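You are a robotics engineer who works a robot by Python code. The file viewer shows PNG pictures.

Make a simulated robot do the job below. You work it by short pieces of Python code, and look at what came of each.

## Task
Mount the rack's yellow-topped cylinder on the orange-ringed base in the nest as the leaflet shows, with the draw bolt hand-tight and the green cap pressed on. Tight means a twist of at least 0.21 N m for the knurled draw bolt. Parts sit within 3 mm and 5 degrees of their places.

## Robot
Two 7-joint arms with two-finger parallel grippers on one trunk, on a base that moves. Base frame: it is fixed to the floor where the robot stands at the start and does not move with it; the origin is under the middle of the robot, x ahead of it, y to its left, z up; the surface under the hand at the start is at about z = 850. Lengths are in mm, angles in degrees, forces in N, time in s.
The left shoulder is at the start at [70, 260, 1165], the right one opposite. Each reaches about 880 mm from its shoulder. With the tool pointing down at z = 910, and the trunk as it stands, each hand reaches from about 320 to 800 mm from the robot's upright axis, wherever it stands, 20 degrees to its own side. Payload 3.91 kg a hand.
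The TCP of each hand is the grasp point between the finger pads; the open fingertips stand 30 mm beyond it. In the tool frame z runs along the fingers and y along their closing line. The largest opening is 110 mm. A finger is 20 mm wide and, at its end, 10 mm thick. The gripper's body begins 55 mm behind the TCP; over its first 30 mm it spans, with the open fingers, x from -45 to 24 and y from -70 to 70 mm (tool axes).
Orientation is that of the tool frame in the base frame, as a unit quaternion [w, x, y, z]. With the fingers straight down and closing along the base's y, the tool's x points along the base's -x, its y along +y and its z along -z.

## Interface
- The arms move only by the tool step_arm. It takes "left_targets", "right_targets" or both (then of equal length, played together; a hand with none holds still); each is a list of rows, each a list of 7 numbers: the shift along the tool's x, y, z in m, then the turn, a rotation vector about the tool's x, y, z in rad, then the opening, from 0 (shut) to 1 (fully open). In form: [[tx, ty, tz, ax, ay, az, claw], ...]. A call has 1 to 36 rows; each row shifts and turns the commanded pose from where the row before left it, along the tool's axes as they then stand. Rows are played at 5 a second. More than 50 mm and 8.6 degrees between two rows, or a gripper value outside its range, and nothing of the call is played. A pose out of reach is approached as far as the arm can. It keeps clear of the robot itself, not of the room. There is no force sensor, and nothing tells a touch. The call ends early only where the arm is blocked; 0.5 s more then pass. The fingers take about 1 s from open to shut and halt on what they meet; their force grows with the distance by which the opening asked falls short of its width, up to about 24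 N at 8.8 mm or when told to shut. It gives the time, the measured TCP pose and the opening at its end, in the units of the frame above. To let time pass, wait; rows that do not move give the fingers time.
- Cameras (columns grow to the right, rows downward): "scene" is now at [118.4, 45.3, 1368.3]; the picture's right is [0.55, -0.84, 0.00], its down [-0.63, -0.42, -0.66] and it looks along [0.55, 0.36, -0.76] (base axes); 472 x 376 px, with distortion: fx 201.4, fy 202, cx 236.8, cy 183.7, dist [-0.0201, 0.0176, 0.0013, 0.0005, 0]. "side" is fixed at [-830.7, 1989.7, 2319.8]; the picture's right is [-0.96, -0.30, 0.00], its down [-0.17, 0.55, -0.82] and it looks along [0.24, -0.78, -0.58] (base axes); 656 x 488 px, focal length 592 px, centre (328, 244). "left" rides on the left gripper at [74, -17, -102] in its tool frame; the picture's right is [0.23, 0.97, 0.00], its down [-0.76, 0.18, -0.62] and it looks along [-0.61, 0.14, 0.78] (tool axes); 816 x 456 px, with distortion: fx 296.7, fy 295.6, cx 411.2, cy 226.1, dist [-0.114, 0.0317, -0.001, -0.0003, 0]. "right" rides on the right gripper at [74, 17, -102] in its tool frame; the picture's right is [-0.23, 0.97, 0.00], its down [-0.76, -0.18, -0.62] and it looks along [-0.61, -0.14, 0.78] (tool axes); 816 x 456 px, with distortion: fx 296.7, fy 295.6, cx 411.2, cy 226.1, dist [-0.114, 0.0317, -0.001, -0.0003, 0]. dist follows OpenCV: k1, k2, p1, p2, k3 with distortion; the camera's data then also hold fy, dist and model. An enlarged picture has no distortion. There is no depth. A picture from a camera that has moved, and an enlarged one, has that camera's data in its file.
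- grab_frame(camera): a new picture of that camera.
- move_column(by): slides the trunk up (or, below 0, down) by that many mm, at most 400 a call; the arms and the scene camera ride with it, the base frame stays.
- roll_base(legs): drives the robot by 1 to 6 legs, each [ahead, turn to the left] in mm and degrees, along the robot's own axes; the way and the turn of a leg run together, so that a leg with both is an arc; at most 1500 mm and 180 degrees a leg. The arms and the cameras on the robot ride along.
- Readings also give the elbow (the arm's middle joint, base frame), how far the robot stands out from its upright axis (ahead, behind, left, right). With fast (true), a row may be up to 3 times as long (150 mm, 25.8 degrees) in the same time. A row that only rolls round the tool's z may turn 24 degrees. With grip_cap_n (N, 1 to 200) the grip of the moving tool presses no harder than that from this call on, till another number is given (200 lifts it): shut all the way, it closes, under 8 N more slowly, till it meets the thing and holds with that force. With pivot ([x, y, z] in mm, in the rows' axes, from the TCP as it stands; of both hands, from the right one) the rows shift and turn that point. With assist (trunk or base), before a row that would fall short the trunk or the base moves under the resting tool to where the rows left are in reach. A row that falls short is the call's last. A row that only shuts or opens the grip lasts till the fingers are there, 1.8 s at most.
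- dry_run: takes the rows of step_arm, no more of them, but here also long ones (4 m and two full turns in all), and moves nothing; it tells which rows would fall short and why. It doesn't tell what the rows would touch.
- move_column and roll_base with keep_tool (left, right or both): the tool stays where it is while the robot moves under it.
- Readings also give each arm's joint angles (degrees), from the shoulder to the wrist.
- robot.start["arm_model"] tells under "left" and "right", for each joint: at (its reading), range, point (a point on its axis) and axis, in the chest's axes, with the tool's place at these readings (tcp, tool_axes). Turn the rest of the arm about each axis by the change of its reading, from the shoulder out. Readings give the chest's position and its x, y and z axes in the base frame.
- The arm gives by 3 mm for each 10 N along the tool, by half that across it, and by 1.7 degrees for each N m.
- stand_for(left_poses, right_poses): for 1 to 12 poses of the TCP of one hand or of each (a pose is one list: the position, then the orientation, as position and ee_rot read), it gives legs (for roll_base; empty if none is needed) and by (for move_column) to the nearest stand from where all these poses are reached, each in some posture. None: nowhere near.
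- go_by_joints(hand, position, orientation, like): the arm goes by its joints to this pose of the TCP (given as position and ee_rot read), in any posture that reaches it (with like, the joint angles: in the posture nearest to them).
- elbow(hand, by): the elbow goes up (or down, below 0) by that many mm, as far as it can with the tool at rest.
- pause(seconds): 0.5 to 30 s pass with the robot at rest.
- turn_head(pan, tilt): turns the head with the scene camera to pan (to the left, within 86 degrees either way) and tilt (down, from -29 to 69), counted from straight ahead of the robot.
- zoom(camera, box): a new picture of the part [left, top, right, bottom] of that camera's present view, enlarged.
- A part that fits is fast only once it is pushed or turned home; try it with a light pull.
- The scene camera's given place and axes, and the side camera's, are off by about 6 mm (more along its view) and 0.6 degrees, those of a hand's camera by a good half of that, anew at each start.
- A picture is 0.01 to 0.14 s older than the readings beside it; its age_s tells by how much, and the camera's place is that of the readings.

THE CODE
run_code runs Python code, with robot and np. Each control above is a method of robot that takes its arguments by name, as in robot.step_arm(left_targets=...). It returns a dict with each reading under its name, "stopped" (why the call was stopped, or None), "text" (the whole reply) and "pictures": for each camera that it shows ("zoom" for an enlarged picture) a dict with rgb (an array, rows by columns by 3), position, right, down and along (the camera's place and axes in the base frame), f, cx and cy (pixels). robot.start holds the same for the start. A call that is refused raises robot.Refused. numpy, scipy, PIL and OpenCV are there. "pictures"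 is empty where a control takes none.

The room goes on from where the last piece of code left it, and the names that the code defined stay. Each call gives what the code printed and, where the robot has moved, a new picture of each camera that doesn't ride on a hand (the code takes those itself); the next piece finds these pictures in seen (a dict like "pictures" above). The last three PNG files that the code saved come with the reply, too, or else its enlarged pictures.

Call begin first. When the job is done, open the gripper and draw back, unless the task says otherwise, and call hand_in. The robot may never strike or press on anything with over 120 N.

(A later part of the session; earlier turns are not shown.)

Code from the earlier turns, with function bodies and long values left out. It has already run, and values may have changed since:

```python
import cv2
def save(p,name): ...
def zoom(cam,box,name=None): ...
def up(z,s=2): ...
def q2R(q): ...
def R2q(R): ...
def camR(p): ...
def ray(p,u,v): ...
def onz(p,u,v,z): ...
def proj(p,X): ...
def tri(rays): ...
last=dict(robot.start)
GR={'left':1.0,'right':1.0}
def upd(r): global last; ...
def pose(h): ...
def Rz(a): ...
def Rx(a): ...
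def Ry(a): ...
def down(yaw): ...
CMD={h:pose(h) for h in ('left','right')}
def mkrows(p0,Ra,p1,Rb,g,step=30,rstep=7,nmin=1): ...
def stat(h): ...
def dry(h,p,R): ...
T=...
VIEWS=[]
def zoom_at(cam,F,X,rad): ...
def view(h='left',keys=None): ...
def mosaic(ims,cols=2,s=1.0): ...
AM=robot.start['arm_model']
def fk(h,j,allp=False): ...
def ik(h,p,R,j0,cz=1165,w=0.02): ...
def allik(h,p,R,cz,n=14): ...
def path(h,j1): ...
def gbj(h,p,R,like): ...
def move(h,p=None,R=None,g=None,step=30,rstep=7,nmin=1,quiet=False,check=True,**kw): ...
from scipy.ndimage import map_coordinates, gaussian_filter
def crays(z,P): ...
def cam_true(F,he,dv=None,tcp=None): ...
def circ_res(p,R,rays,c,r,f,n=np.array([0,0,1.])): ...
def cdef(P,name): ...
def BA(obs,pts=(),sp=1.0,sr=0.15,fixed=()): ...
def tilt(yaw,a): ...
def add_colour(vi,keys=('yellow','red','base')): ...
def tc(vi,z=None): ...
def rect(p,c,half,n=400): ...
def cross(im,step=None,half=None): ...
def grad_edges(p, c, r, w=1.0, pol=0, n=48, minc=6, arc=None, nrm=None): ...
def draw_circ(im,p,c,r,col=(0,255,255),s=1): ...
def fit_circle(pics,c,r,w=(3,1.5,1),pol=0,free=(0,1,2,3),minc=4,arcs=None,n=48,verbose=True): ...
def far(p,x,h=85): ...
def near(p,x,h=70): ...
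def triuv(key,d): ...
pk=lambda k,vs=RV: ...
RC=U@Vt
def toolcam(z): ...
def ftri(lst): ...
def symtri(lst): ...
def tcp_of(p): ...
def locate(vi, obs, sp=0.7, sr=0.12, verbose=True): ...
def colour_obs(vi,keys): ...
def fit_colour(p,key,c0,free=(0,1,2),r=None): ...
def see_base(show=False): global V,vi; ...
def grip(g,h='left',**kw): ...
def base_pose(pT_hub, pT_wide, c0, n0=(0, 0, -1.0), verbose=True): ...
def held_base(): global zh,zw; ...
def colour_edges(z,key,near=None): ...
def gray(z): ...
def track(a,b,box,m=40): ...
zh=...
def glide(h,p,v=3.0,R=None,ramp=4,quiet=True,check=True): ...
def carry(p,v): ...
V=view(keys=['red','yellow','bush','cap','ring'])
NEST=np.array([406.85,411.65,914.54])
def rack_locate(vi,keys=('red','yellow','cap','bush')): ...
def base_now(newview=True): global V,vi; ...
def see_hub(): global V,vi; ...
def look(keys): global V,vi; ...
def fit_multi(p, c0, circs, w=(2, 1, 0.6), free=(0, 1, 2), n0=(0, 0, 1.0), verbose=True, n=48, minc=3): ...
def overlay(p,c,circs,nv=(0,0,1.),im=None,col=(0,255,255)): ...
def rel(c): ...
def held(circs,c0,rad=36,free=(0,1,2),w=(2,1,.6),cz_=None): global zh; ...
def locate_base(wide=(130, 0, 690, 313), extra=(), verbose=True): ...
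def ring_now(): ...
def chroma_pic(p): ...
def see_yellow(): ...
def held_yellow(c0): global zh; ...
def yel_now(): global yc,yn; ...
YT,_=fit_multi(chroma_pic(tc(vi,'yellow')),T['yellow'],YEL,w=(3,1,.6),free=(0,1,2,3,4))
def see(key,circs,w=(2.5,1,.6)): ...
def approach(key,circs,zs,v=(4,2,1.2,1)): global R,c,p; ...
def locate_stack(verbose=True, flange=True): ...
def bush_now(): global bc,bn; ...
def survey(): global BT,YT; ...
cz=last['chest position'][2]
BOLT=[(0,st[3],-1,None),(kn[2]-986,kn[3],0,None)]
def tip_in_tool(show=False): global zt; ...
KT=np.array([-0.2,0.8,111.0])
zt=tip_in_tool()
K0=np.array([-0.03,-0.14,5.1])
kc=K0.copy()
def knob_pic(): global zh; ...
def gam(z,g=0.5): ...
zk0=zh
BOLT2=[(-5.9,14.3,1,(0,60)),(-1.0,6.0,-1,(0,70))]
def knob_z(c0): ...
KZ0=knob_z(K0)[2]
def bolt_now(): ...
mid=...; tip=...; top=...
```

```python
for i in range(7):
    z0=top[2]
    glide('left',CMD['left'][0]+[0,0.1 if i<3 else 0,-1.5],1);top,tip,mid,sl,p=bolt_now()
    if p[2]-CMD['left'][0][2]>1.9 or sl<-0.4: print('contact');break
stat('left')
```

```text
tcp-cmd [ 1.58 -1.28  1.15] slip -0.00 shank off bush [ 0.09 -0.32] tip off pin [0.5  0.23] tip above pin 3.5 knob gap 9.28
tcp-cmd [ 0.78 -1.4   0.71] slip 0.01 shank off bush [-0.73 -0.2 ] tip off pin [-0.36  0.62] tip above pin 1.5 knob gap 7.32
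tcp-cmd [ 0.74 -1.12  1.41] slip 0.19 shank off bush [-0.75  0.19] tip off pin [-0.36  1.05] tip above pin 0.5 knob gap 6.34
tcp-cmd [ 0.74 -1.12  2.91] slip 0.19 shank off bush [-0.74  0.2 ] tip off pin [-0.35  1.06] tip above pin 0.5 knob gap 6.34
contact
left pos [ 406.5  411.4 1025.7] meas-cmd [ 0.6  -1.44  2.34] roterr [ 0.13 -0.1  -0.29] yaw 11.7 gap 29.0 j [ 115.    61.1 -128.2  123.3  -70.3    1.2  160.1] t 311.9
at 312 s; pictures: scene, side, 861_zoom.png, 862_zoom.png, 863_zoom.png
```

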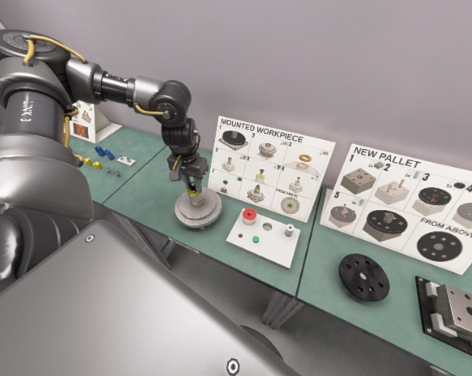

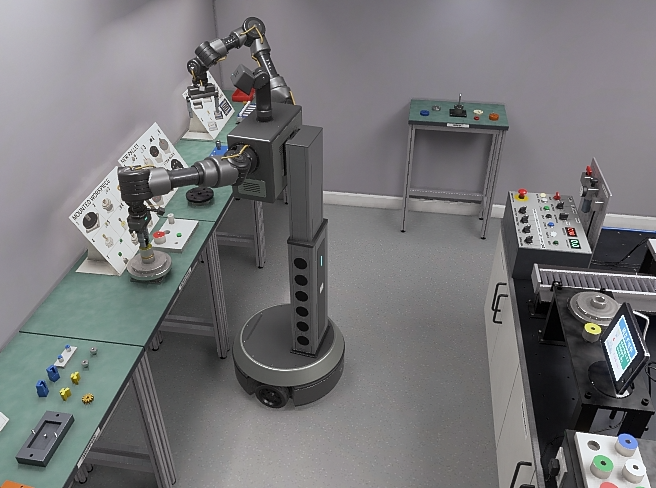

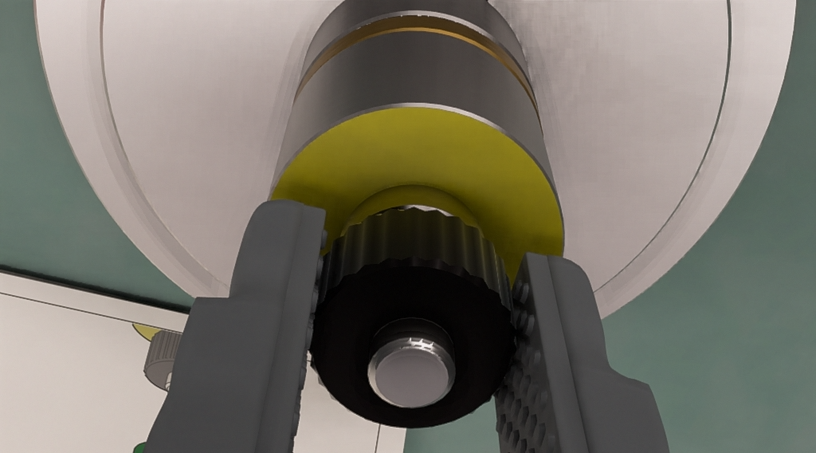

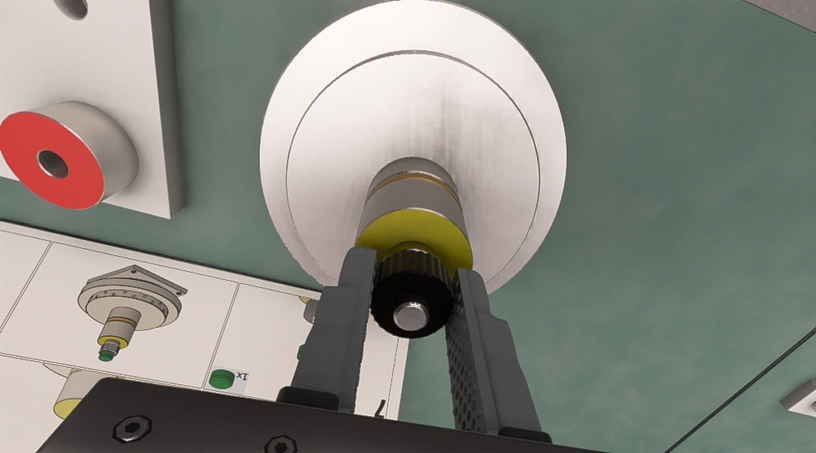

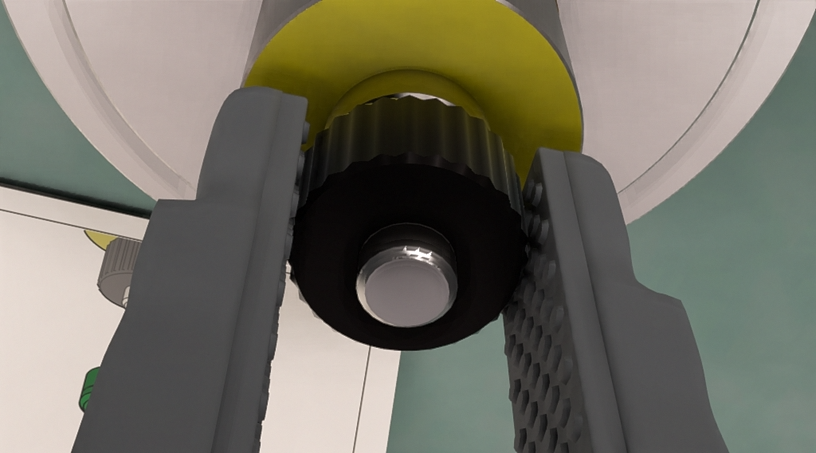

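```python
YAW=12.0
def turn(deg,dz=0,dxy=(0,0),rs=8,g=None):
    global YAW
    p0,Ra=CMD['left'];n=int(np.ceil(abs(deg)/rs));rows=[]
    if g is not None: GR['left']=g
    d=np.array([*dxy,dz],float)/n
    for i in range(n):
        Rc=down(YAW-deg*i/n);rows.append([float(x) for x in (*(Rc.T@d/1000),0,0,np.radians(deg/n),GR['left'])])
    for i in range(0,n,36):
        r=upd(robot.step_arm(left_targets=rows[i:i+36]))
        if r.get('stopped') or 'short' in r['text']: print(r['text']);raise RuntimeError('stopped/short')
    YAW-=deg;CMD['left']=(p0+d*n,down(YAW));return r
SB2=[120,215,190,290]
sb0=zoom('side',SB2)
for k in range(3):
    turn(105,-0.35);top,tip,mid,sl,p=bolt_now();stat('left')
sb1=zoom('side',SB2)
save(mosaic([sb0,sb1]),'b.png');save(mosaic([gam(zh),V['F']],1),'a.png')
```

```text
tcp-cmd [ 1.27 -0.57  2.58] slip 0.22 shank off bush [-0.15  0.39] tip off pin [0.78 0.37] tip above pin -0.2 knob gap 5.64
left pos [ 406.6  411.5 1025.3] meas-cmd [ 0.7  -1.34  2.29] roterr [ 0.16 -0.   -0.24] yaw -93.2 gap 29.0 j [ 115.1   61.2 -127.3  123.5  -71.2    1.7   55.4] t 315.3
tcp-cmd [ 1.63 -1.08  2.59] slip 0.11 shank off bush [-0.23 -0.17] tip off pin [-0.46 -0.6 ] tip above pin -0.4 knob gap 5.40
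left pos [ 407.3  412.3 1024.4] meas-cmd [ 1.4  -0.54  1.74] roterr [ 0.02  0.11 -0.06] yaw 161.9 gap 29.0 j [ 115.8   60.8 -129.   123.4  -70.1    1.6  -49.3] t 318.5
tcp-cmd [ 1.15 -1.31  2.51] slip 0.12 shank off bush [-0.69 -0.01] tip off pin [-1.13  0.69] tip above pin -0.8 knob gap 4.96
left pos [ 407.3  412.3 1024. ] meas-cmd [ 1.4  -0.54  1.69] roterr [ 0.2   0.11 -0.28] yaw 56.7 gap 29.0 j [ 115.5   60.9 -128.5  123.3  -70.4    1.6 -154.7] t 321.7
at 322 s; pictures: scene, side, b.png, a.png
```

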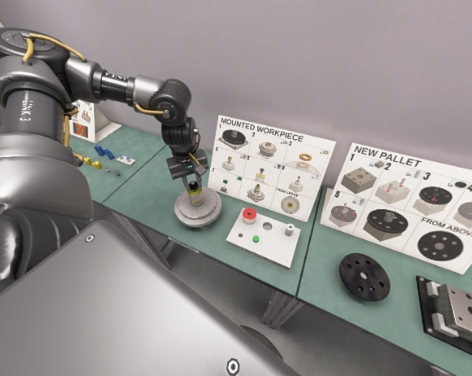

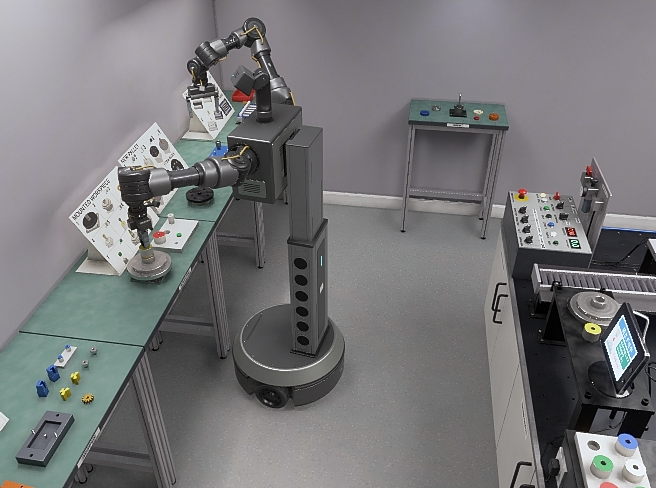

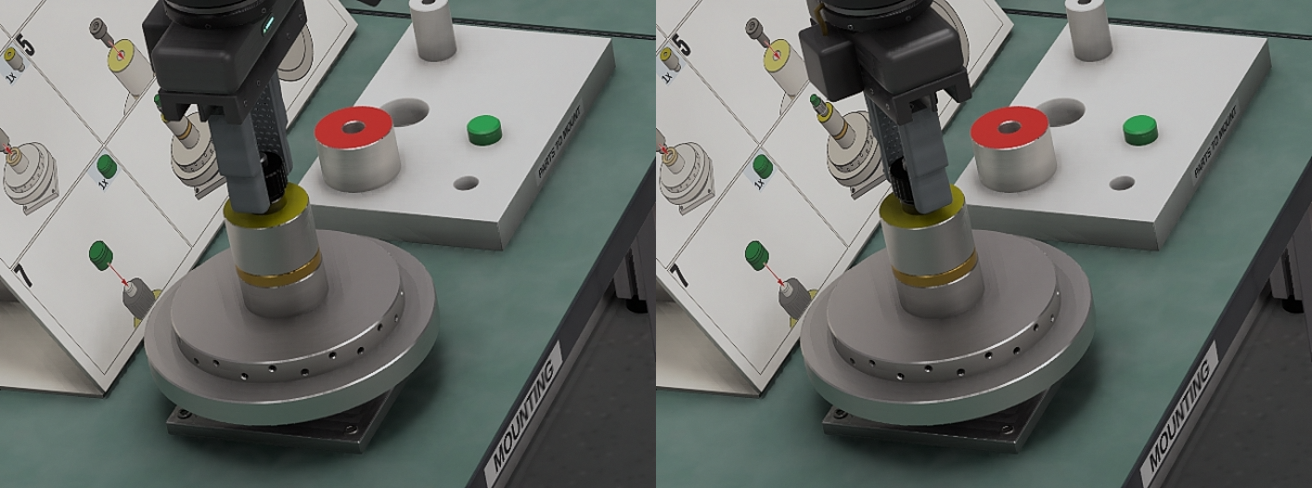

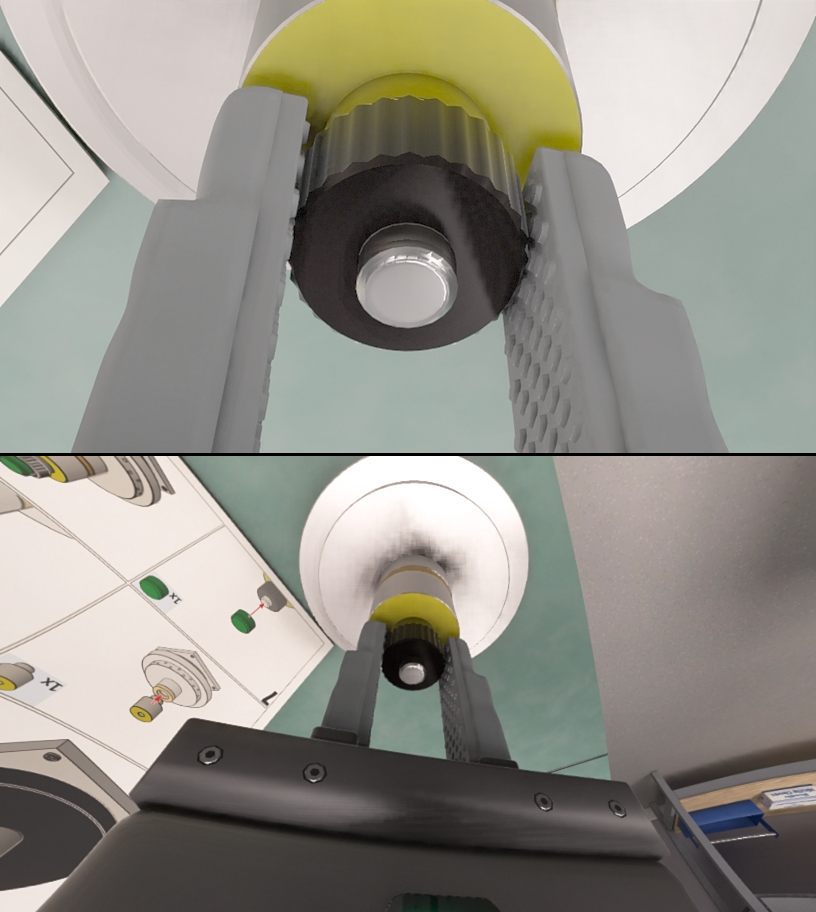

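```python
def teeth(z,kz):
    # phase (deg, mod 15) of the knurl in the tool frame, from the side wall's stripes and the lower silhouette
    th=np.radians(np.arange(-45,45,0.5))+np.arctan2(-17,74);g=gaussian_filter(gray(gam(z)),0.7);out=[]
    rs=np.linspace(13,16.5,36);prof=[]
    for t in th:
        uv=proj(z,np.c_[K0[0]+rs*np.cos(t),K0[1]+rs*np.sin(t),np.full(len(rs),kz+20)]);v=map_coordinates(g,[uv[:,1],uv[:,0]],order=1)
        d=gaussian_filter(np.gradient(v),1);prof.append(rs[np.argmax(d)])
    prof=np.array(prof);prof-=np.polyval(np.polyfit(th,prof,2),th);a=(prof*np.exp(1j*24*th)).mean()*2
    return (np.degrees(np.angle(a))/24)%15,abs(a)
def report():
    top,tip,mid,sl,p=bolt_now();ph=teeth(zh,K0[2]+sl);print('      yaw %.0f teeth phase %.1f amp %.2f gap %.1f'%(YAW,*ph,last['left_finger_gap']));return top,sl,p,ph[0]
print(teeth(zh,5.2),teeth(zk0,5.1))
BAX=np.array([406.9,411.7])
def regrip(top,p,back=315):
    glide('left',CMD['left'][0]+[0,0,max(0,p[2]-CMD['left'][0][2]-0.6)],1)
    grip(0.4)
    turn(-back,rs=21)
    look(['yellow']);p,R=locate_stack(verbose=False)
    e=BAX-p[:2];dz=top[2]+6.5-p[2];print('regrip corr',e,dz)
    glide('left',CMD['left'][0]+[*(0.6*e),dz],1)
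    grip(0);upd(robot.pause(seconds=0.6))
    return report()
LOG=[]
top,sl,p,ph=regrip(top,p)
K0_=K0.copy()
for k in range(3):
    turn(105,-0.4);top,sl,p,ph=report()
save(gam(zh),'a.png')
```

```text
(np.float64(3.6997625691421843), np.float64(0.0859178944464113)) (np.float64(8.601273935763519), np.float64(0.07564371507060123))
gap 44.0
regrip corr [-0.12  1.31] -0.047389259528017647
gap 29.2
tcp-cmd [ 1.18 -1.78  1.16] slip 0.25 shank off bush [-0.37  0.23] tip off pin [0.04 0.96] tip above pin -0.5 knob gap 5.34
      yaw 12 teeth phase 5.3 amp 0.05 gap 29.2
tcp-cmd [ 1.38 -1.63  0.97] slip 0.86 shank off bush [-0.19 -0.03] tip off pin [ 0.63 -0.32] tip above pin -1.7 knob gap 4.14
      yaw -93 teeth phase 2.4 amp 0.09 gap 29.2
tcp-cmd [ 1.44 -1.74  1.07] slip 0.72 shank off bush [-0.52 -0.05] tip off pin [-0.82 -0.55] tip above pin -1.8 knob gap 3.98
      yaw -198 teeth phase 3.8 amp 0.13 gap 29.2
tcp-cmd [ 1.43 -1.79  1.08] slip 0.33 shank off bush [-0.52  0.2 ] tip off pin [-1.03  0.74] tip above pin -1.8 knob gap 3.97
      yaw -303 teeth phase 4.4 amp 0.08 gap 29.2
at 340 s; pictures: scene, side, a.png
```

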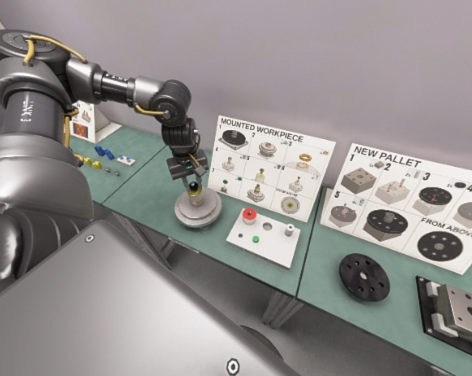

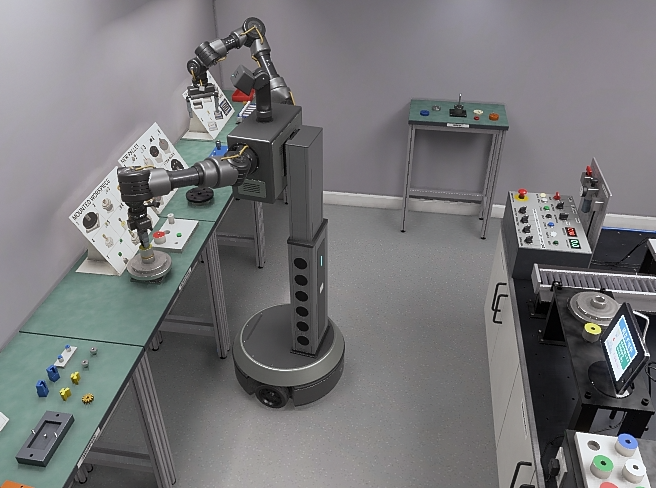

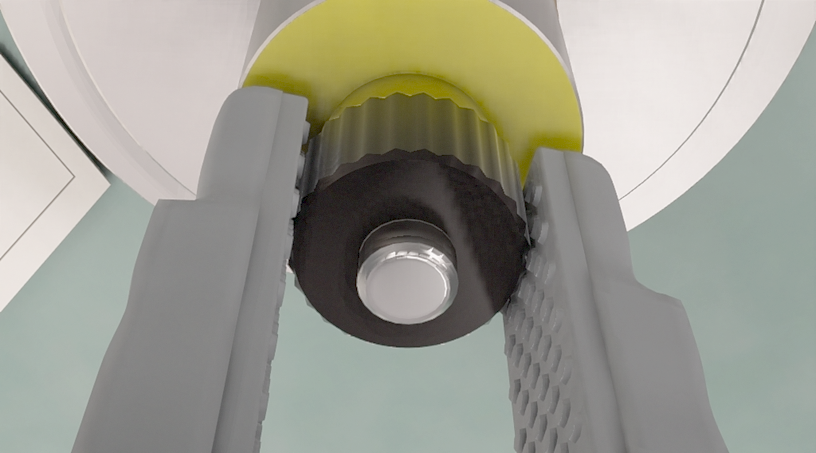

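```python
def tprof(z,kz,dz=20,span=45):
    th=np.radians(np.arange(-span,span,0.5))+np.arctan2(-17,74);g=gaussian_filter(gray(gam(z)),0.7)
    rs=np.linspace(13,16.5,71);prof=[]
    for t in th:
        uv=proj(z,np.c_[K0[0]+rs*np.cos(t),K0[1]+rs*np.sin(t),np.full(len(rs),kz+dz)]);v=map_coordinates(g,[uv[:,1],uv[:,0]],order=1)
        d=gaussian_filter(np.gradient(v),2);prof.append(rs[np.argmax(d)])
    prof=np.array(prof);return th,prof-np.polyval(np.polyfit(th,prof,2),th)
for z in (zh,zk0):
    th,pr=tprof(z,5.2);print({N:round(float(abs((pr*np.exp(1j*N*th)).mean()*2)),2) for N in range(22,36)})
```

```text
{22: 0.09, 23: 0.13, 24: 0.11, 25: 0.04, 26: 0.09, 27: 0.19, 28: 0.26, 29: 0.27, 30: 0.24, 31: 0.18, 32: 0.11, 33: 0.03, 34: 0.03, 35: 0.08}
{22: 0.11, 23: 0.09, 24: 0.07, 25: 0.11, 26: 0.16, 27: 0.19, 28: 0.17, 29: 0.13, 30: 0.11, 31: 0.12, 32: 0.13, 33: 0.11, 34: 0.07, 35: 0.07}
at 340 s; pictures: none, as the robot has not moved
```

```python
NT=28;PER=360/NT
def teeth(z,kz):
    best=None
    for dz in (20,):
        th,pr=tprof(z,kz,dz,40);a=(pr*np.exp(1j*NT*th)).mean()*2
    return (np.degrees(np.angle(a))/NT)%PER,abs(a)
def stroke(segs=(83.6,83.6,83.6,70.7),pitch=1.25):
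    global top,sl,p,ph
    for s in segs:
        ph0=ph;turn(s,-pitch*s/360);top,sl,p,ph=report()
        d=(ph-ph0+PER/2)%PER-PER/2
        if abs(d)>2.0: print('   knurl shifted by %.1f'%d);return False
    return True
top,sl,p,ph=regrip(top,p,back=315)
ok=stroke()
if ok:
    top,sl,p,ph=regrip(top,p,back=12-YAW);ok=stroke()
save(gam(zh),'a.png');save(mosaic([sb0,zoom('side',SB2)]),'b.png')
```

```text
gap 43.9
regrip corr [-1.01  0.51] 0.24429913750236665
gap 29.0
tcp-cmd [ 1.52 -2.12  2.39] slip 1.71 shank off bush [-0.7   0.17] tip off pin [-0.38  0.88] tip above pin -1.2 knob gap 4.64
      yaw 12 teeth phase 0.5 amp 0.25 gap 29.0
tcp-cmd [ 1.81 -1.69  2.18] slip 1.76 shank off bush [-0.28  0.35] tip off pin [0.66 0.42] tip above pin -1.7 knob gap 4.08
      yaw -72 teeth phase 1.6 amp 0.28 gap 29.0
tcp-cmd [ 2.29 -1.96  2.07] slip 1.74 shank off bush [-0.09 -0.07] tip off pin [ 0.21 -0.73] tip above pin -2.1 knob gap 3.71
      yaw -155 teeth phase 0.7 amp 0.36 gap 29.0
tcp-cmd [ 2.14 -2.31  2.19] slip 1.67 shank off bush [-0.41 -0.18] tip off pin [-0.89 -0.31] tip above pin -2.2 knob gap 3.60
      yaw -239 teeth phase 1.4 amp 0.38 gap 29.0
tcp-cmd [ 1.81 -2.28  2.24] slip 1.76 shank off bush [-0.7  -0.02] tip off pin [-1.12  0.53] tip above pin -2.5 knob gap 3.31
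      yaw -310 teeth phase 0.7 amp 0.35 gap 29.0
gap 44.0
regrip corr [-0.33  0.04] -3.2991770659129998
gap 29.1
tcp-cmd [ 1.07 -2.28  3.35] slip 0.26 shank off bush [-1.3   0.06] tip off pin [-0.93  0.8 ] tip above pin -1.5 knob gap 4.26
      yaw 12 teeth phase 0.2 amp 0.32 gap 29.1
tcp-cmd [ 1.77 -1.06  3.26] slip 0.82 shank off bush [-0.53  1.02] tip off pin [0.43 1.12] tip above pin -2.5 knob gap 3.33
      yaw -72 teeth phase 2.0 amp 0.27 gap 29.1
tcp-cmd [ 3.1  -1.71  3.14] slip 0.32 shank off bush [0.46 0.22] tip off pin [ 0.62 -0.41] tip above pin -2.4 knob gap 3.42
      yaw -155 teeth phase 1.0 amp 0.54 gap 29.1
tcp-cmd [ 2.6  -2.84  3.12] slip 0.27 shank off bush [-0.09 -0.71] tip off pin [-0.51 -0.89] tip above pin -2.6 knob gap 3.16
      yaw -239 teeth phase 0.7 amp 0.36 gap 29.1
tcp-cmd [ 1.57 -2.75  3.19] slip 0.94 shank off bush [-1.06 -0.49] tip off pin [-1.41 -0.02] tip above pin -3.5 knob gap 2.31
      yaw -310 teeth phase 12.2 amp 0.33 gap 29.1
at 377 s; pictures: scene, side, a.png, b.png
```

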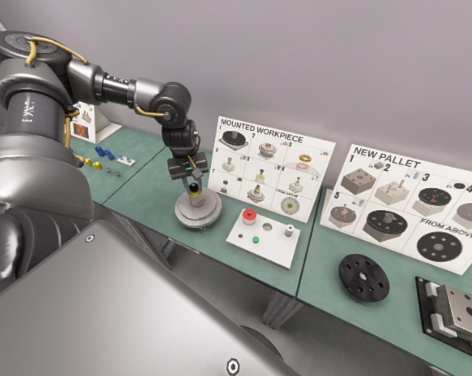

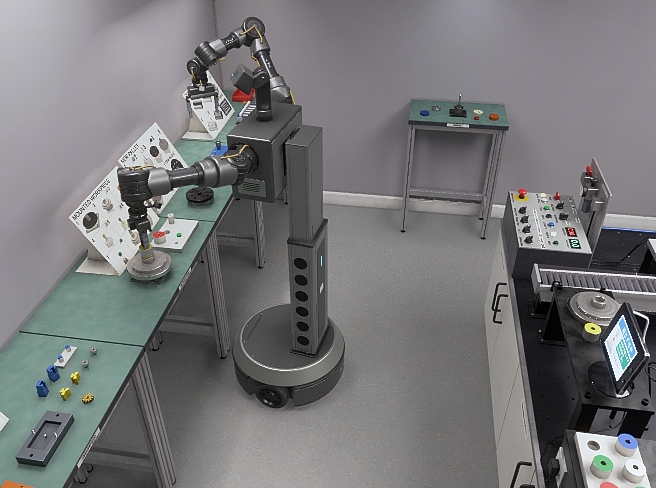

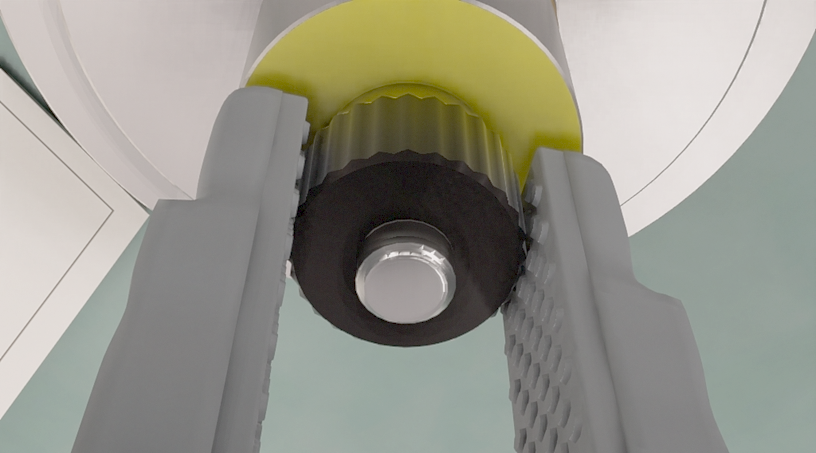

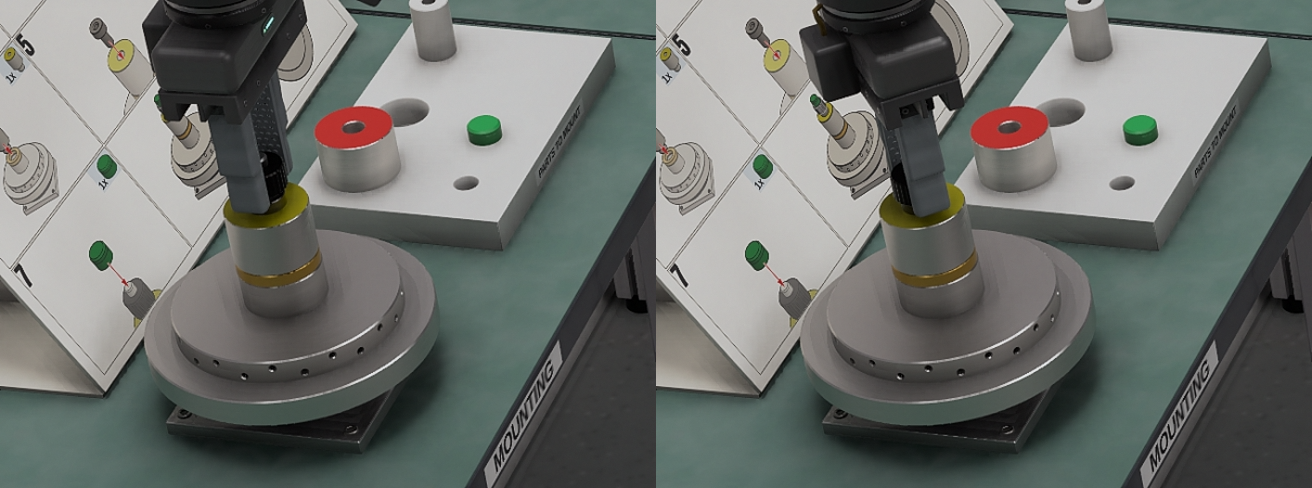

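```python
def side_pose(az,dist,pitch=20,zc=1000):
    u=np.array([np.cos(np.radians(az)),np.sin(np.radians(az)),0]);C=np.array([406.9,411.7,zc])+dist*u
    z=-u*np.cos(np.radians(pitch))-np.array([0,0,np.sin(np.radians(pitch))]);x=np.array([0,0,-1.]);x=x-z*(x@z);x/=np.linalg.norm(x);R=np.c_[x,np.cross(z,x),z]
    return C-R@[74,17,-102],R
stat('right')
for az in (-115,-130):
    pr,Rr=side_pose(az,330);print(az,pr,Rr[:,2])
    for j in allik('right',pr,Rr,cz,14):
        rg=np.array(AM['right']['range'],float);P=fk('right',j,True)[2]+[0,0,cz]
        print('  ',j.round(0),'margin',np.minimum(j-rg[:,0],rg[:,1]-j).min().round(0),'elbow',P[3].round(0),'wrist',P[5].round(0))
```

```text
right pos [ 438.1 -221.1 1298.7] meas-cmd [-1.9 -1.1 -1.3] roterr [-0.04 -0.11  0.33] yaw -44.7 gap 110.1 j [ 148.8   27.3 -124.7  115.4  -64.9   44.3 -143.2] t 377.1
-115 [ 334.05  215.24 1034.65] [ 0.4   0.85 -0.34]
   [ 14.  -5. -62. 117. -11. -57.  17.] margin 18.0 elbow [ 172. -197.  940.] wrist [ 259.   53. 1100.]
   [ 35.   1. -84. 117.   4. -56.  35.] margin 24.0 elbow [ 290. -237.  992.] wrist [ 259.   53. 1100.]
   [ 25.  -1. -73. 117.  -3. -56.  27.] margin 22.0 elbow [ 237. -224.  961.] wrist [ 259.   53. 1100.]
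-130 [ 285.68  240.79 1034.65] [ 0.6   0.72 -0.34]
   [  5. -16. -86. 113.  57. -50. -31.] margin 7.0 elbow [ 102. -125.  947.] wrist [ 171.  104. 1100.]
at 377 s; pictures: none, as the robot has not moved
```

```python
grip(0.4)
pr,Rr=side_pose(-115,330)
pm=pr+np.array([-50,-170,60])
jm,e=ik('right',pm,Rr,[40,5,-84,117,4,-56,35],cz);print(jm,e)
def path(h,j1):
    j0=np.array(last[h+'_joint angles'])
    for s in np.linspace(0,1,9):
        p,R,P=fk(h,j0+(j1-j0)*s,True); print((p+[0,0,cz]).round(0),R[:,2].round(2),'elb',(P[3]+[0,0,cz]).round(0))
path('right',jm)
```

```text
gap 43.9
[ 38.67  24.8  -84.49 144.     0.08 -56.44  44.02] 32.49582884476555
[ 438. -223. 1295.] [ 0.  0. -1.] elb [ 265. -411. 1589.]
[ 449. -169. 1213.] [-0.01  0.12 -0.99] elb [ 328. -408. 1536.]
[ 433. -107. 1143.] [-0.05  0.29 -0.95] elb [ 376. -405. 1471.]
[ 399.  -43. 1097.] [-0.1   0.5  -0.86] elb [ 409. -402. 1396.]
[ 359.   13. 1076.] [-0.12  0.7  -0.7 ] elb [ 423. -400. 1315.]
[ 326.   55. 1075.] [-0.08  0.85 -0.52] elb [ 418. -397. 1233.]
[ 307.   77. 1084.] [ 0.03  0.93 -0.36] elb [ 394. -395. 1155.]
[ 302.   79. 1088.] [ 0.2   0.94 -0.27] elb [ 352. -393. 1083.]
[ 301.   61. 1077.] [ 0.36  0.88 -0.3 ] elb [ 295. -391. 1024.]
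at 379 s; pictures: scene, side
```

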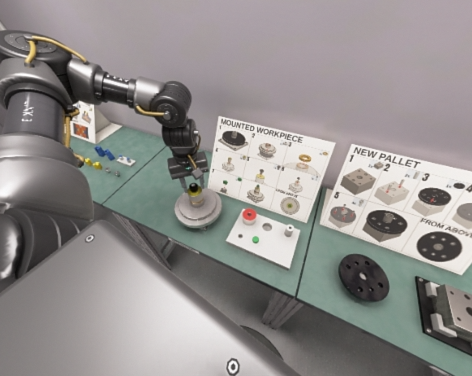

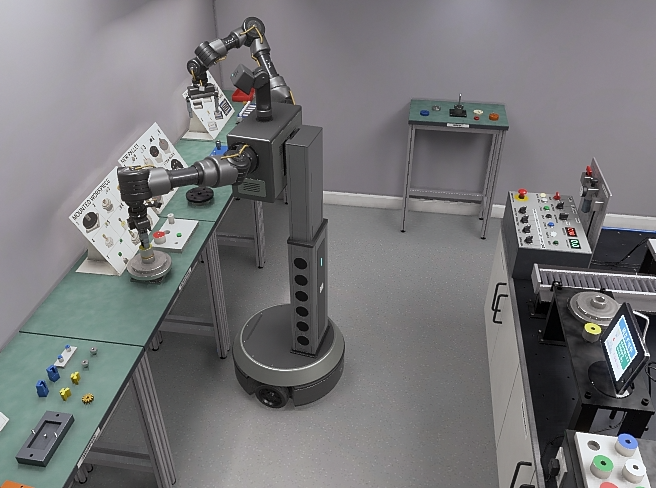

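```python
pm=pr+np.array([-5,-70,45])
jm,e=ik('right',pm,Rr,[40,5,-84,117,4,-56,35],cz);print(jm,e);path('right',jm)
assert e<1
gbj('right',pm,Rr,jm)
move('right',pr,Rr,step=15)
FR=robot.grab_frame(camera='right')['pictures']['right']
def rview(X=(406.9,411.7,1000),rad=35):
    F=robot.grab_frame(camera='right')['pictures']['right'];z=zoom_at('right',F,X,rad);return z
zr=rview();save(FR,'a.png');save(up(gam(zr,0.7)['rgb'][::-1,::-1].copy(),1.6),'b.png')
```

```text
[ 39.89   8.9  -77.25 131.94 -15.65 -63.54  54.97] 0.0008052598771174345
[ 438. -223. 1295.] [ 0.  0. -1.] elb [ 265. -411. 1589.]
[ 458. -164. 1219.] [ 0.03  0.09 -1.  ] elb [ 330. -396. 1541.]
[ 453.  -94. 1150.] [ 0.02  0.24 -0.97] elb [ 383. -380. 1478.]
[ 426.  -20. 1100.] [-0.    0.44 -0.9 ] elb [ 420. -365. 1404.]
[ 389.   48. 1074.] [-0.02  0.64 -0.77] elb [ 438. -349. 1322.]
[ 354.  103. 1071.] [ 0.   0.8 -0.6] elb [ 437. -334. 1237.]
[ 333.  139. 1080.] [ 0.09  0.9  -0.43] elb [ 416. -319. 1155.]
[ 327.  153. 1087.] [ 0.24  0.91 -0.33] elb [ 375. -304. 1079.]
[ 329.  145. 1080.] [ 0.4   0.85 -0.34] elb [ 318. -289. 1014.]
right pos [ 329.9  146.9 1079.9] meas-cmd [0.85 1.66 0.25] roterr [-0.17  0.25 -0.07] yaw 64.5 gap 110.1 j [  63.8    8.  -106.4  132.    16.9  -63.8   57.4] t 382.6
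right pos [ 336.5  215.3 1033.6] meas-cmd [ 2.45  0.06 -1.05] roterr [-0.16 -0.01  0.16] yaw 65.4 gap 110.1 j [  58.4   -0.5 -107.2  116.3   18.1  -57.2   55.1] t 384.3
at 384 s; pictures: scene, side, a.png, b.png
```

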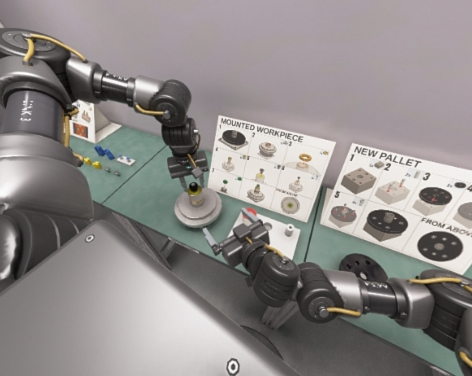

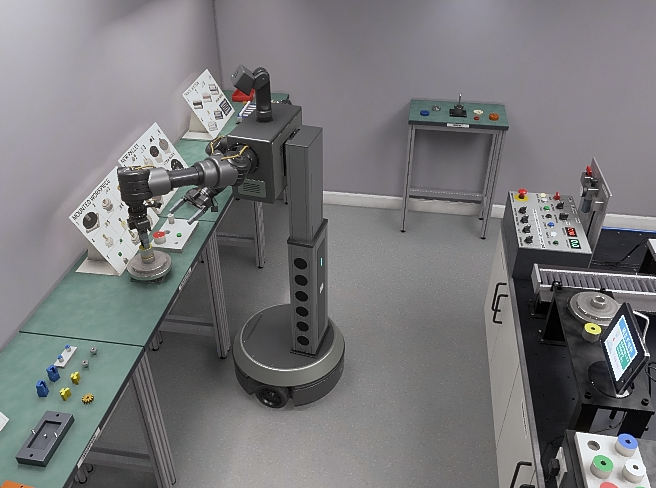

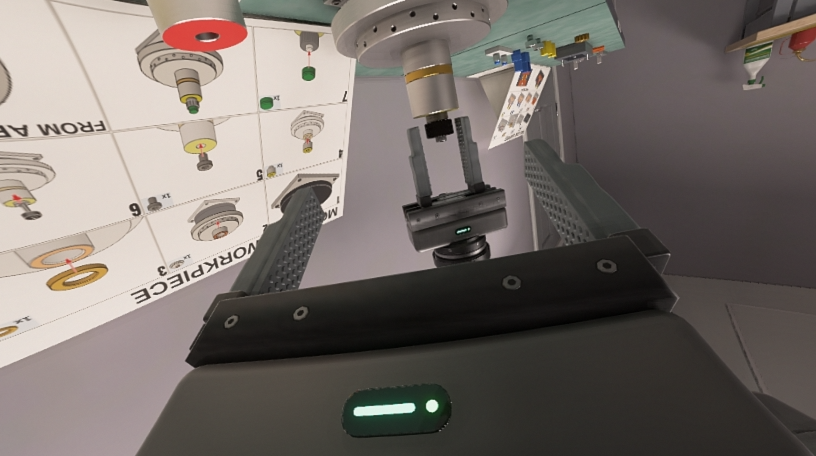

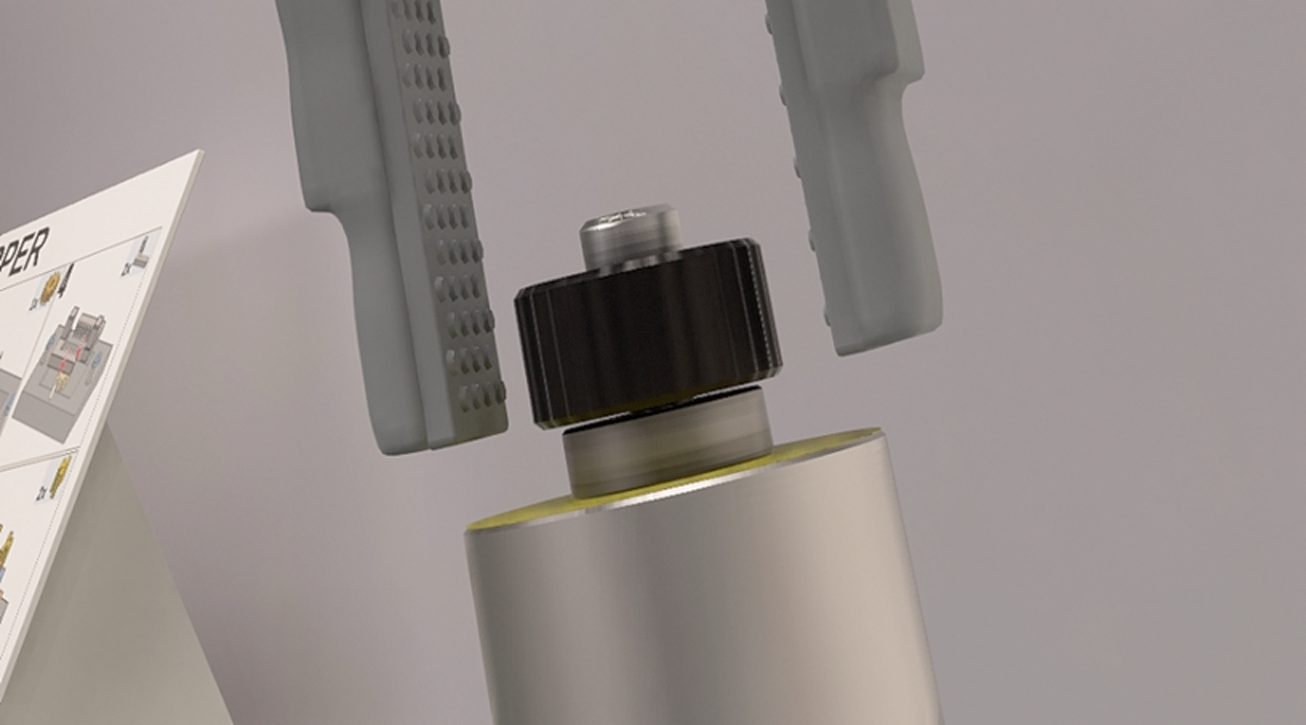

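```python
def srect(z,zc=1000,hw=30,hh=25,s=12,g=0.7):
    a=np.array([406.9,411.7,zc]);d=a-z['position'];d[2]=0;d/=np.linalg.norm(d);u=np.array([d[1],-d[0],0])
    xs=np.arange(-hw*s,hw*s)/s;zs=np.arange(hh*s,-hh*s,-1)/s;X,Z=np.meshgrid(xs,zs)
    P=a+X.reshape(-1,1)*u+Z.reshape(-1,1)*np.array([0,0,1.]);uv=proj(z,P).reshape(*X.shape,2).astype(np.float32)
    return cv2.remap(gam(z,g)['rgb'],uv[...,0],uv[...,1],cv2.INTER_CUBIC)
SR=[srect(zr)]
def regrip2(back,zt=1023.0):
    grip(0.4)
    turn(-back,rs=21)
    for it in range(2):
        look(['yellow']);p,R=locate_stack(verbose=False)
        e=BAX-p[:2];dz=zt-p[2];print('regrip corr',e,dz)
        if np.linalg.norm(e)<0.6 and abs(dz)<1.2: break
        glide('left',CMD['left'][0]+[*(0.6*e),0.7*dz],1)
    grip(0);upd(robot.pause(seconds=0.8))
    return report()
top,sl,p,ph=regrip2(12-YAW)
for s in (83.6,83.6,83.6,70.7):
    ok=stroke((s,));SR.append(srect(rview()))
    if not ok: break
SR.append(gam(zh)['rgb'][:, 50:770])
save(mosaic(SR,3,0.8),'a.png')
```

```text
gap 43.9
regrip corr [0.51 2.13] -1.0466041469401262
regrip corr [-0.59 -1.52] -0.7320536424074362
gap 29.0
tcp-cmd [ 1.85 -2.45  4.13] slip 1.25 shank off bush [-0.6   0.16] tip off pin [-0.29  0.79] tip above pin -4.1 knob gap 1.70
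      yaw 12 teeth phase 1.0 amp 0.39 gap 29.0
tcp-cmd [ 2.14 -2.14  3.96] slip 0.73 shank off bush [-0.29  0.27] tip off pin [0.51 0.28] tip above pin -4.1 knob gap 1.75
      yaw -72 teeth phase 1.8 amp 0.44 gap 29.0
tcp-cmd [ 2.46 -2.41  3.92] slip 1.24 shank off bush [-0.19 -0.07] tip off pin [ 0.03 -0.69] tip above pin -4.9 knob gap 0.91
      yaw -155 teeth phase 0.8 amp 0.53 gap 29.1
tcp-cmd [ 2.12 -2.24  4.24] slip 1.41 shank off bush [-0.68  0.23] tip off pin [-1.29 -0.02] tip above pin -5.0 knob gap 0.77
      yaw -239 teeth phase 1.5 amp 0.41 gap 29.1
tcp-cmd [ 2.53 -1.99  5.99] slip -1.31 shank off bush [-0.07  0.72] tip off pin [-0.2   1.32] tip above pin -0.8 knob gap 5.00
      yaw -310 teeth phase 10.2 amp 0.57 gap 29.0
   knurl shifted by -4.2
at 404 s; pictures: scene, side, a.png
```

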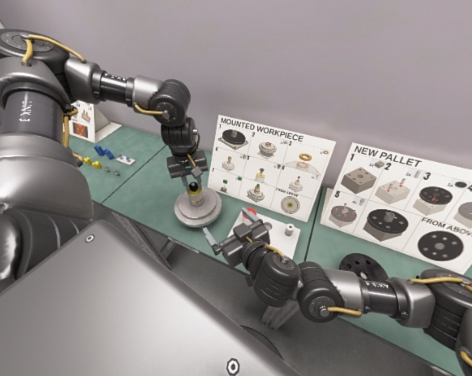

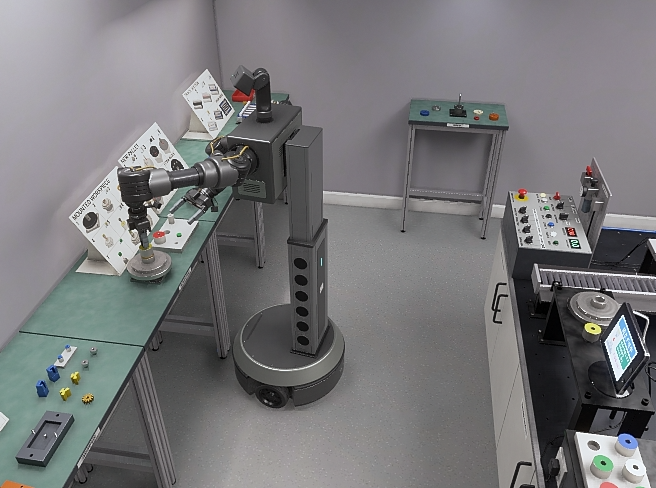

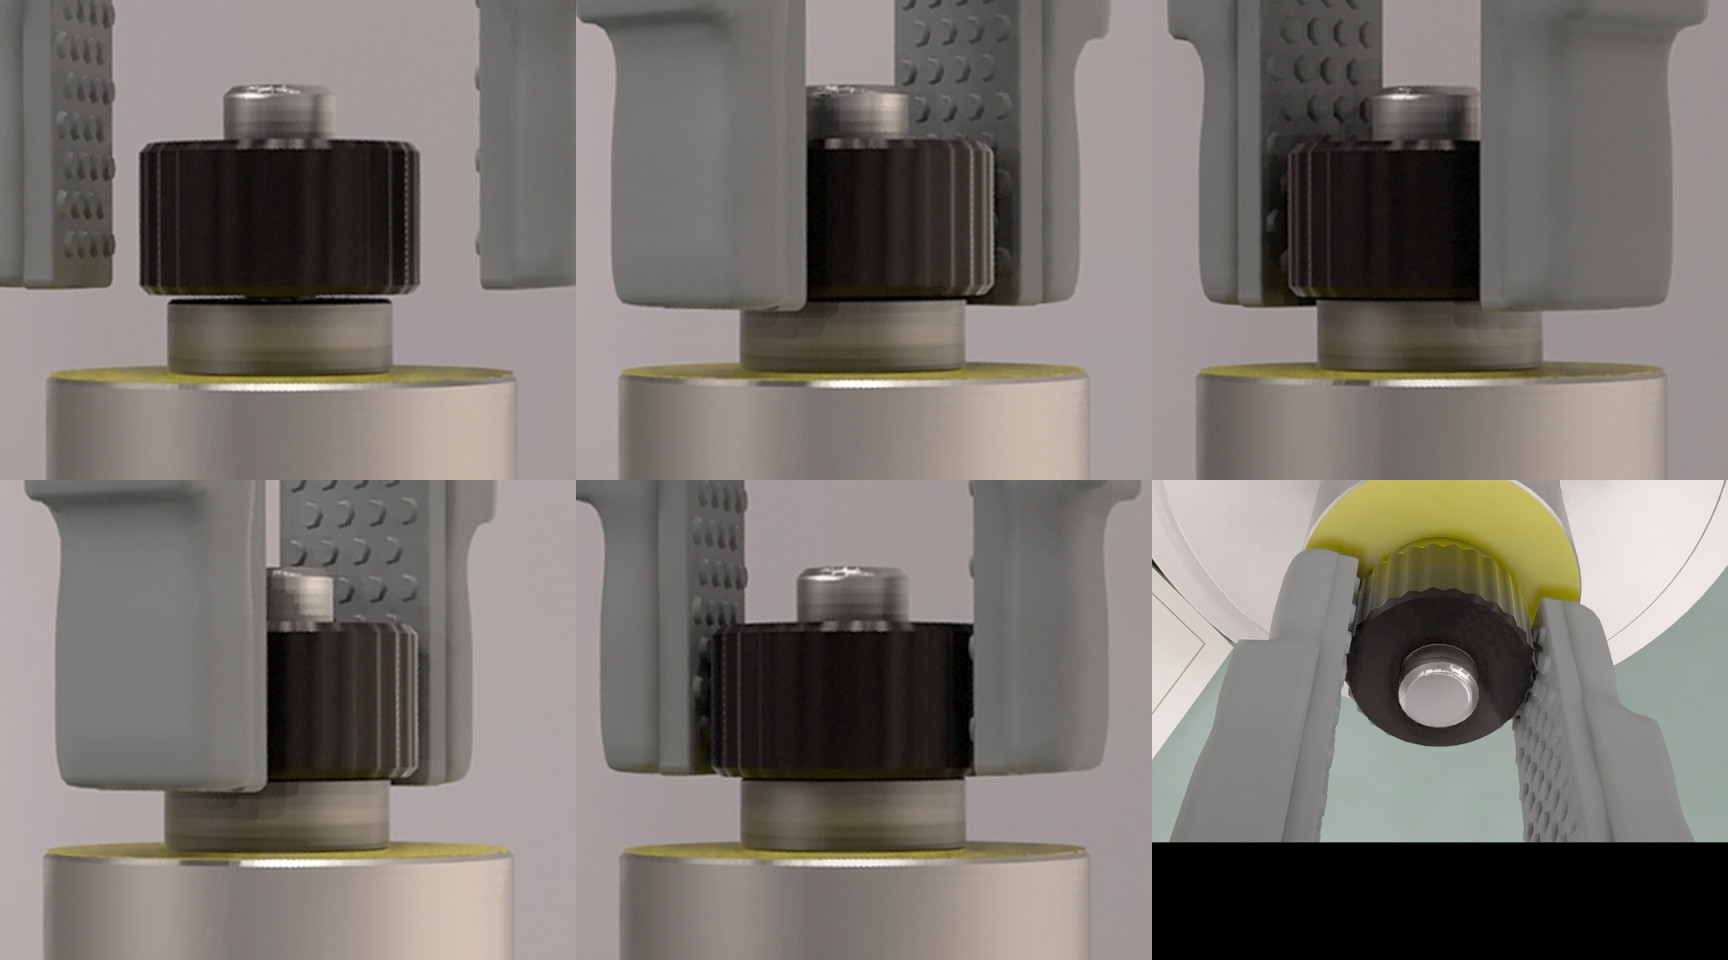

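```python
def yaw_now():
    F=robot.grab_frame(camera='left')['pictures']['left'];R=camR(F)@RC.T
    a=np.degrees(np.arctan2(-R[1,0],-R[0,0]));return (a-YAW+180)%360-180,F
grip(0.4);turn(-(-60-YAW),rs=21)
for it in range(3):
    look(['yellow']);p,R=locate_stack(verbose=False)
    e=BAX-p[:2];dz=1020.5-p[2];print('corr',e,dz)
    if np.linalg.norm(e)<0.6 and abs(dz)<1.0: break
    glide('left',CMD['left'][0]+[*(0.4*e),0.7*dz],1)
def series(n=10,st=4):
    out=[]
    for i in range(n):
        turn(st,rs=2);upd(robot.pause(seconds=0.5));a,F=yaw_now();knob_pic()
        out.append((YAW,a,teeth(zh,6.0)[0],F,last['left_joint angles'][6]))
    return out
turn(6,rs=2)
free=series()
turn(-46,rs=8);turn(6,rs=2)
grip(0);upd(robot.pause(seconds=1.0));report()
zr0=rview()
shut=series()
zr1=rview()
for a,b in zip(free,shut): print('yaw %.0f  lag free %.2f shut %.2f diff %.2f | j7 %.1f %.1f | teeth free %.1f shut %.1f'%(a[0],a[1],b[1],b[1]-a[1],a[4],b[4],a[2],b[2]))
report()
save(mosaic([srect(zr0),srect(zr1)]),'a.png');save(mosaic([sb0,zoom('side',SB2)]),'b.png')
```

```text
gap 44.1
corr [ 0.67 -0.55] -2.2187289064681863
corr [-0.46 -0.76] -0.6211681868032883
corr [0.2  0.27] -0.23378786967373344
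gap 28.8
tcp-cmd [ 2.12 -1.87  4.86] slip 0.02 shank off bush [-0.21 -0.  ] tip off pin [0.62 0.02] tip above pin -5.3 knob gap 0.55
      yaw -66 teeth phase 9.1 amp 0.46 gap 28.8
yaw -70  lag free -0.61 shut -0.10 diff 0.51 | j7 77.6 78.1 | teeth free 11.3 shut 6.1
yaw -74  lag free -0.54 shut -0.29 diff 0.26 | j7 73.6 73.8 | teeth free 3.5 shut 1.8
yaw -78  lag free -0.70 shut -0.28 diff 0.43 | j7 69.4 69.7 | teeth free 12.4 shut 11.8
yaw -82  lag free -0.60 shut -0.19 diff 0.42 | j7 65.5 65.8 | teeth free 10.0 shut 8.3
yaw -86  lag free -0.40 shut -0.18 diff 0.22 | j7 61.6 62.1 | teeth free 4.9 shut 5.0
yaw -90  lag free -0.70 shut -0.31 diff 0.39 | j7 57.6 57.8 | teeth free 3.3 shut 1.1
yaw -94  lag free -0.40 shut -0.37 diff 0.04 | j7 53.6 53.7 | teeth free 8.3 shut 10.4
yaw -98  lag free -0.61 shut -0.47 diff 0.15 | j7 49.2 49.5 | teeth free 3.5 shut 6.9
yaw -102  lag free -0.43 shut -0.23 diff 0.19 | j7 45.8 45.9 | teeth free 11.6 shut 5.0
yaw -106  lag free -0.29 shut -0.46 diff -0.17 | j7 41.9 41.6 | teeth free 10.9 shut 1.2
tcp-cmd [ 1.93 -2.12  5.75] slip 1.30 shank off bush [-0.4  -0.57] tip off pin [ 0.48 -1.51] tip above pin -5.6 knob gap 0.16
      yaw -106 teeth phase 1.2 amp 0.55 gap 29.1
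at 442 s; pictures: scene, side, a.png, b.png
```

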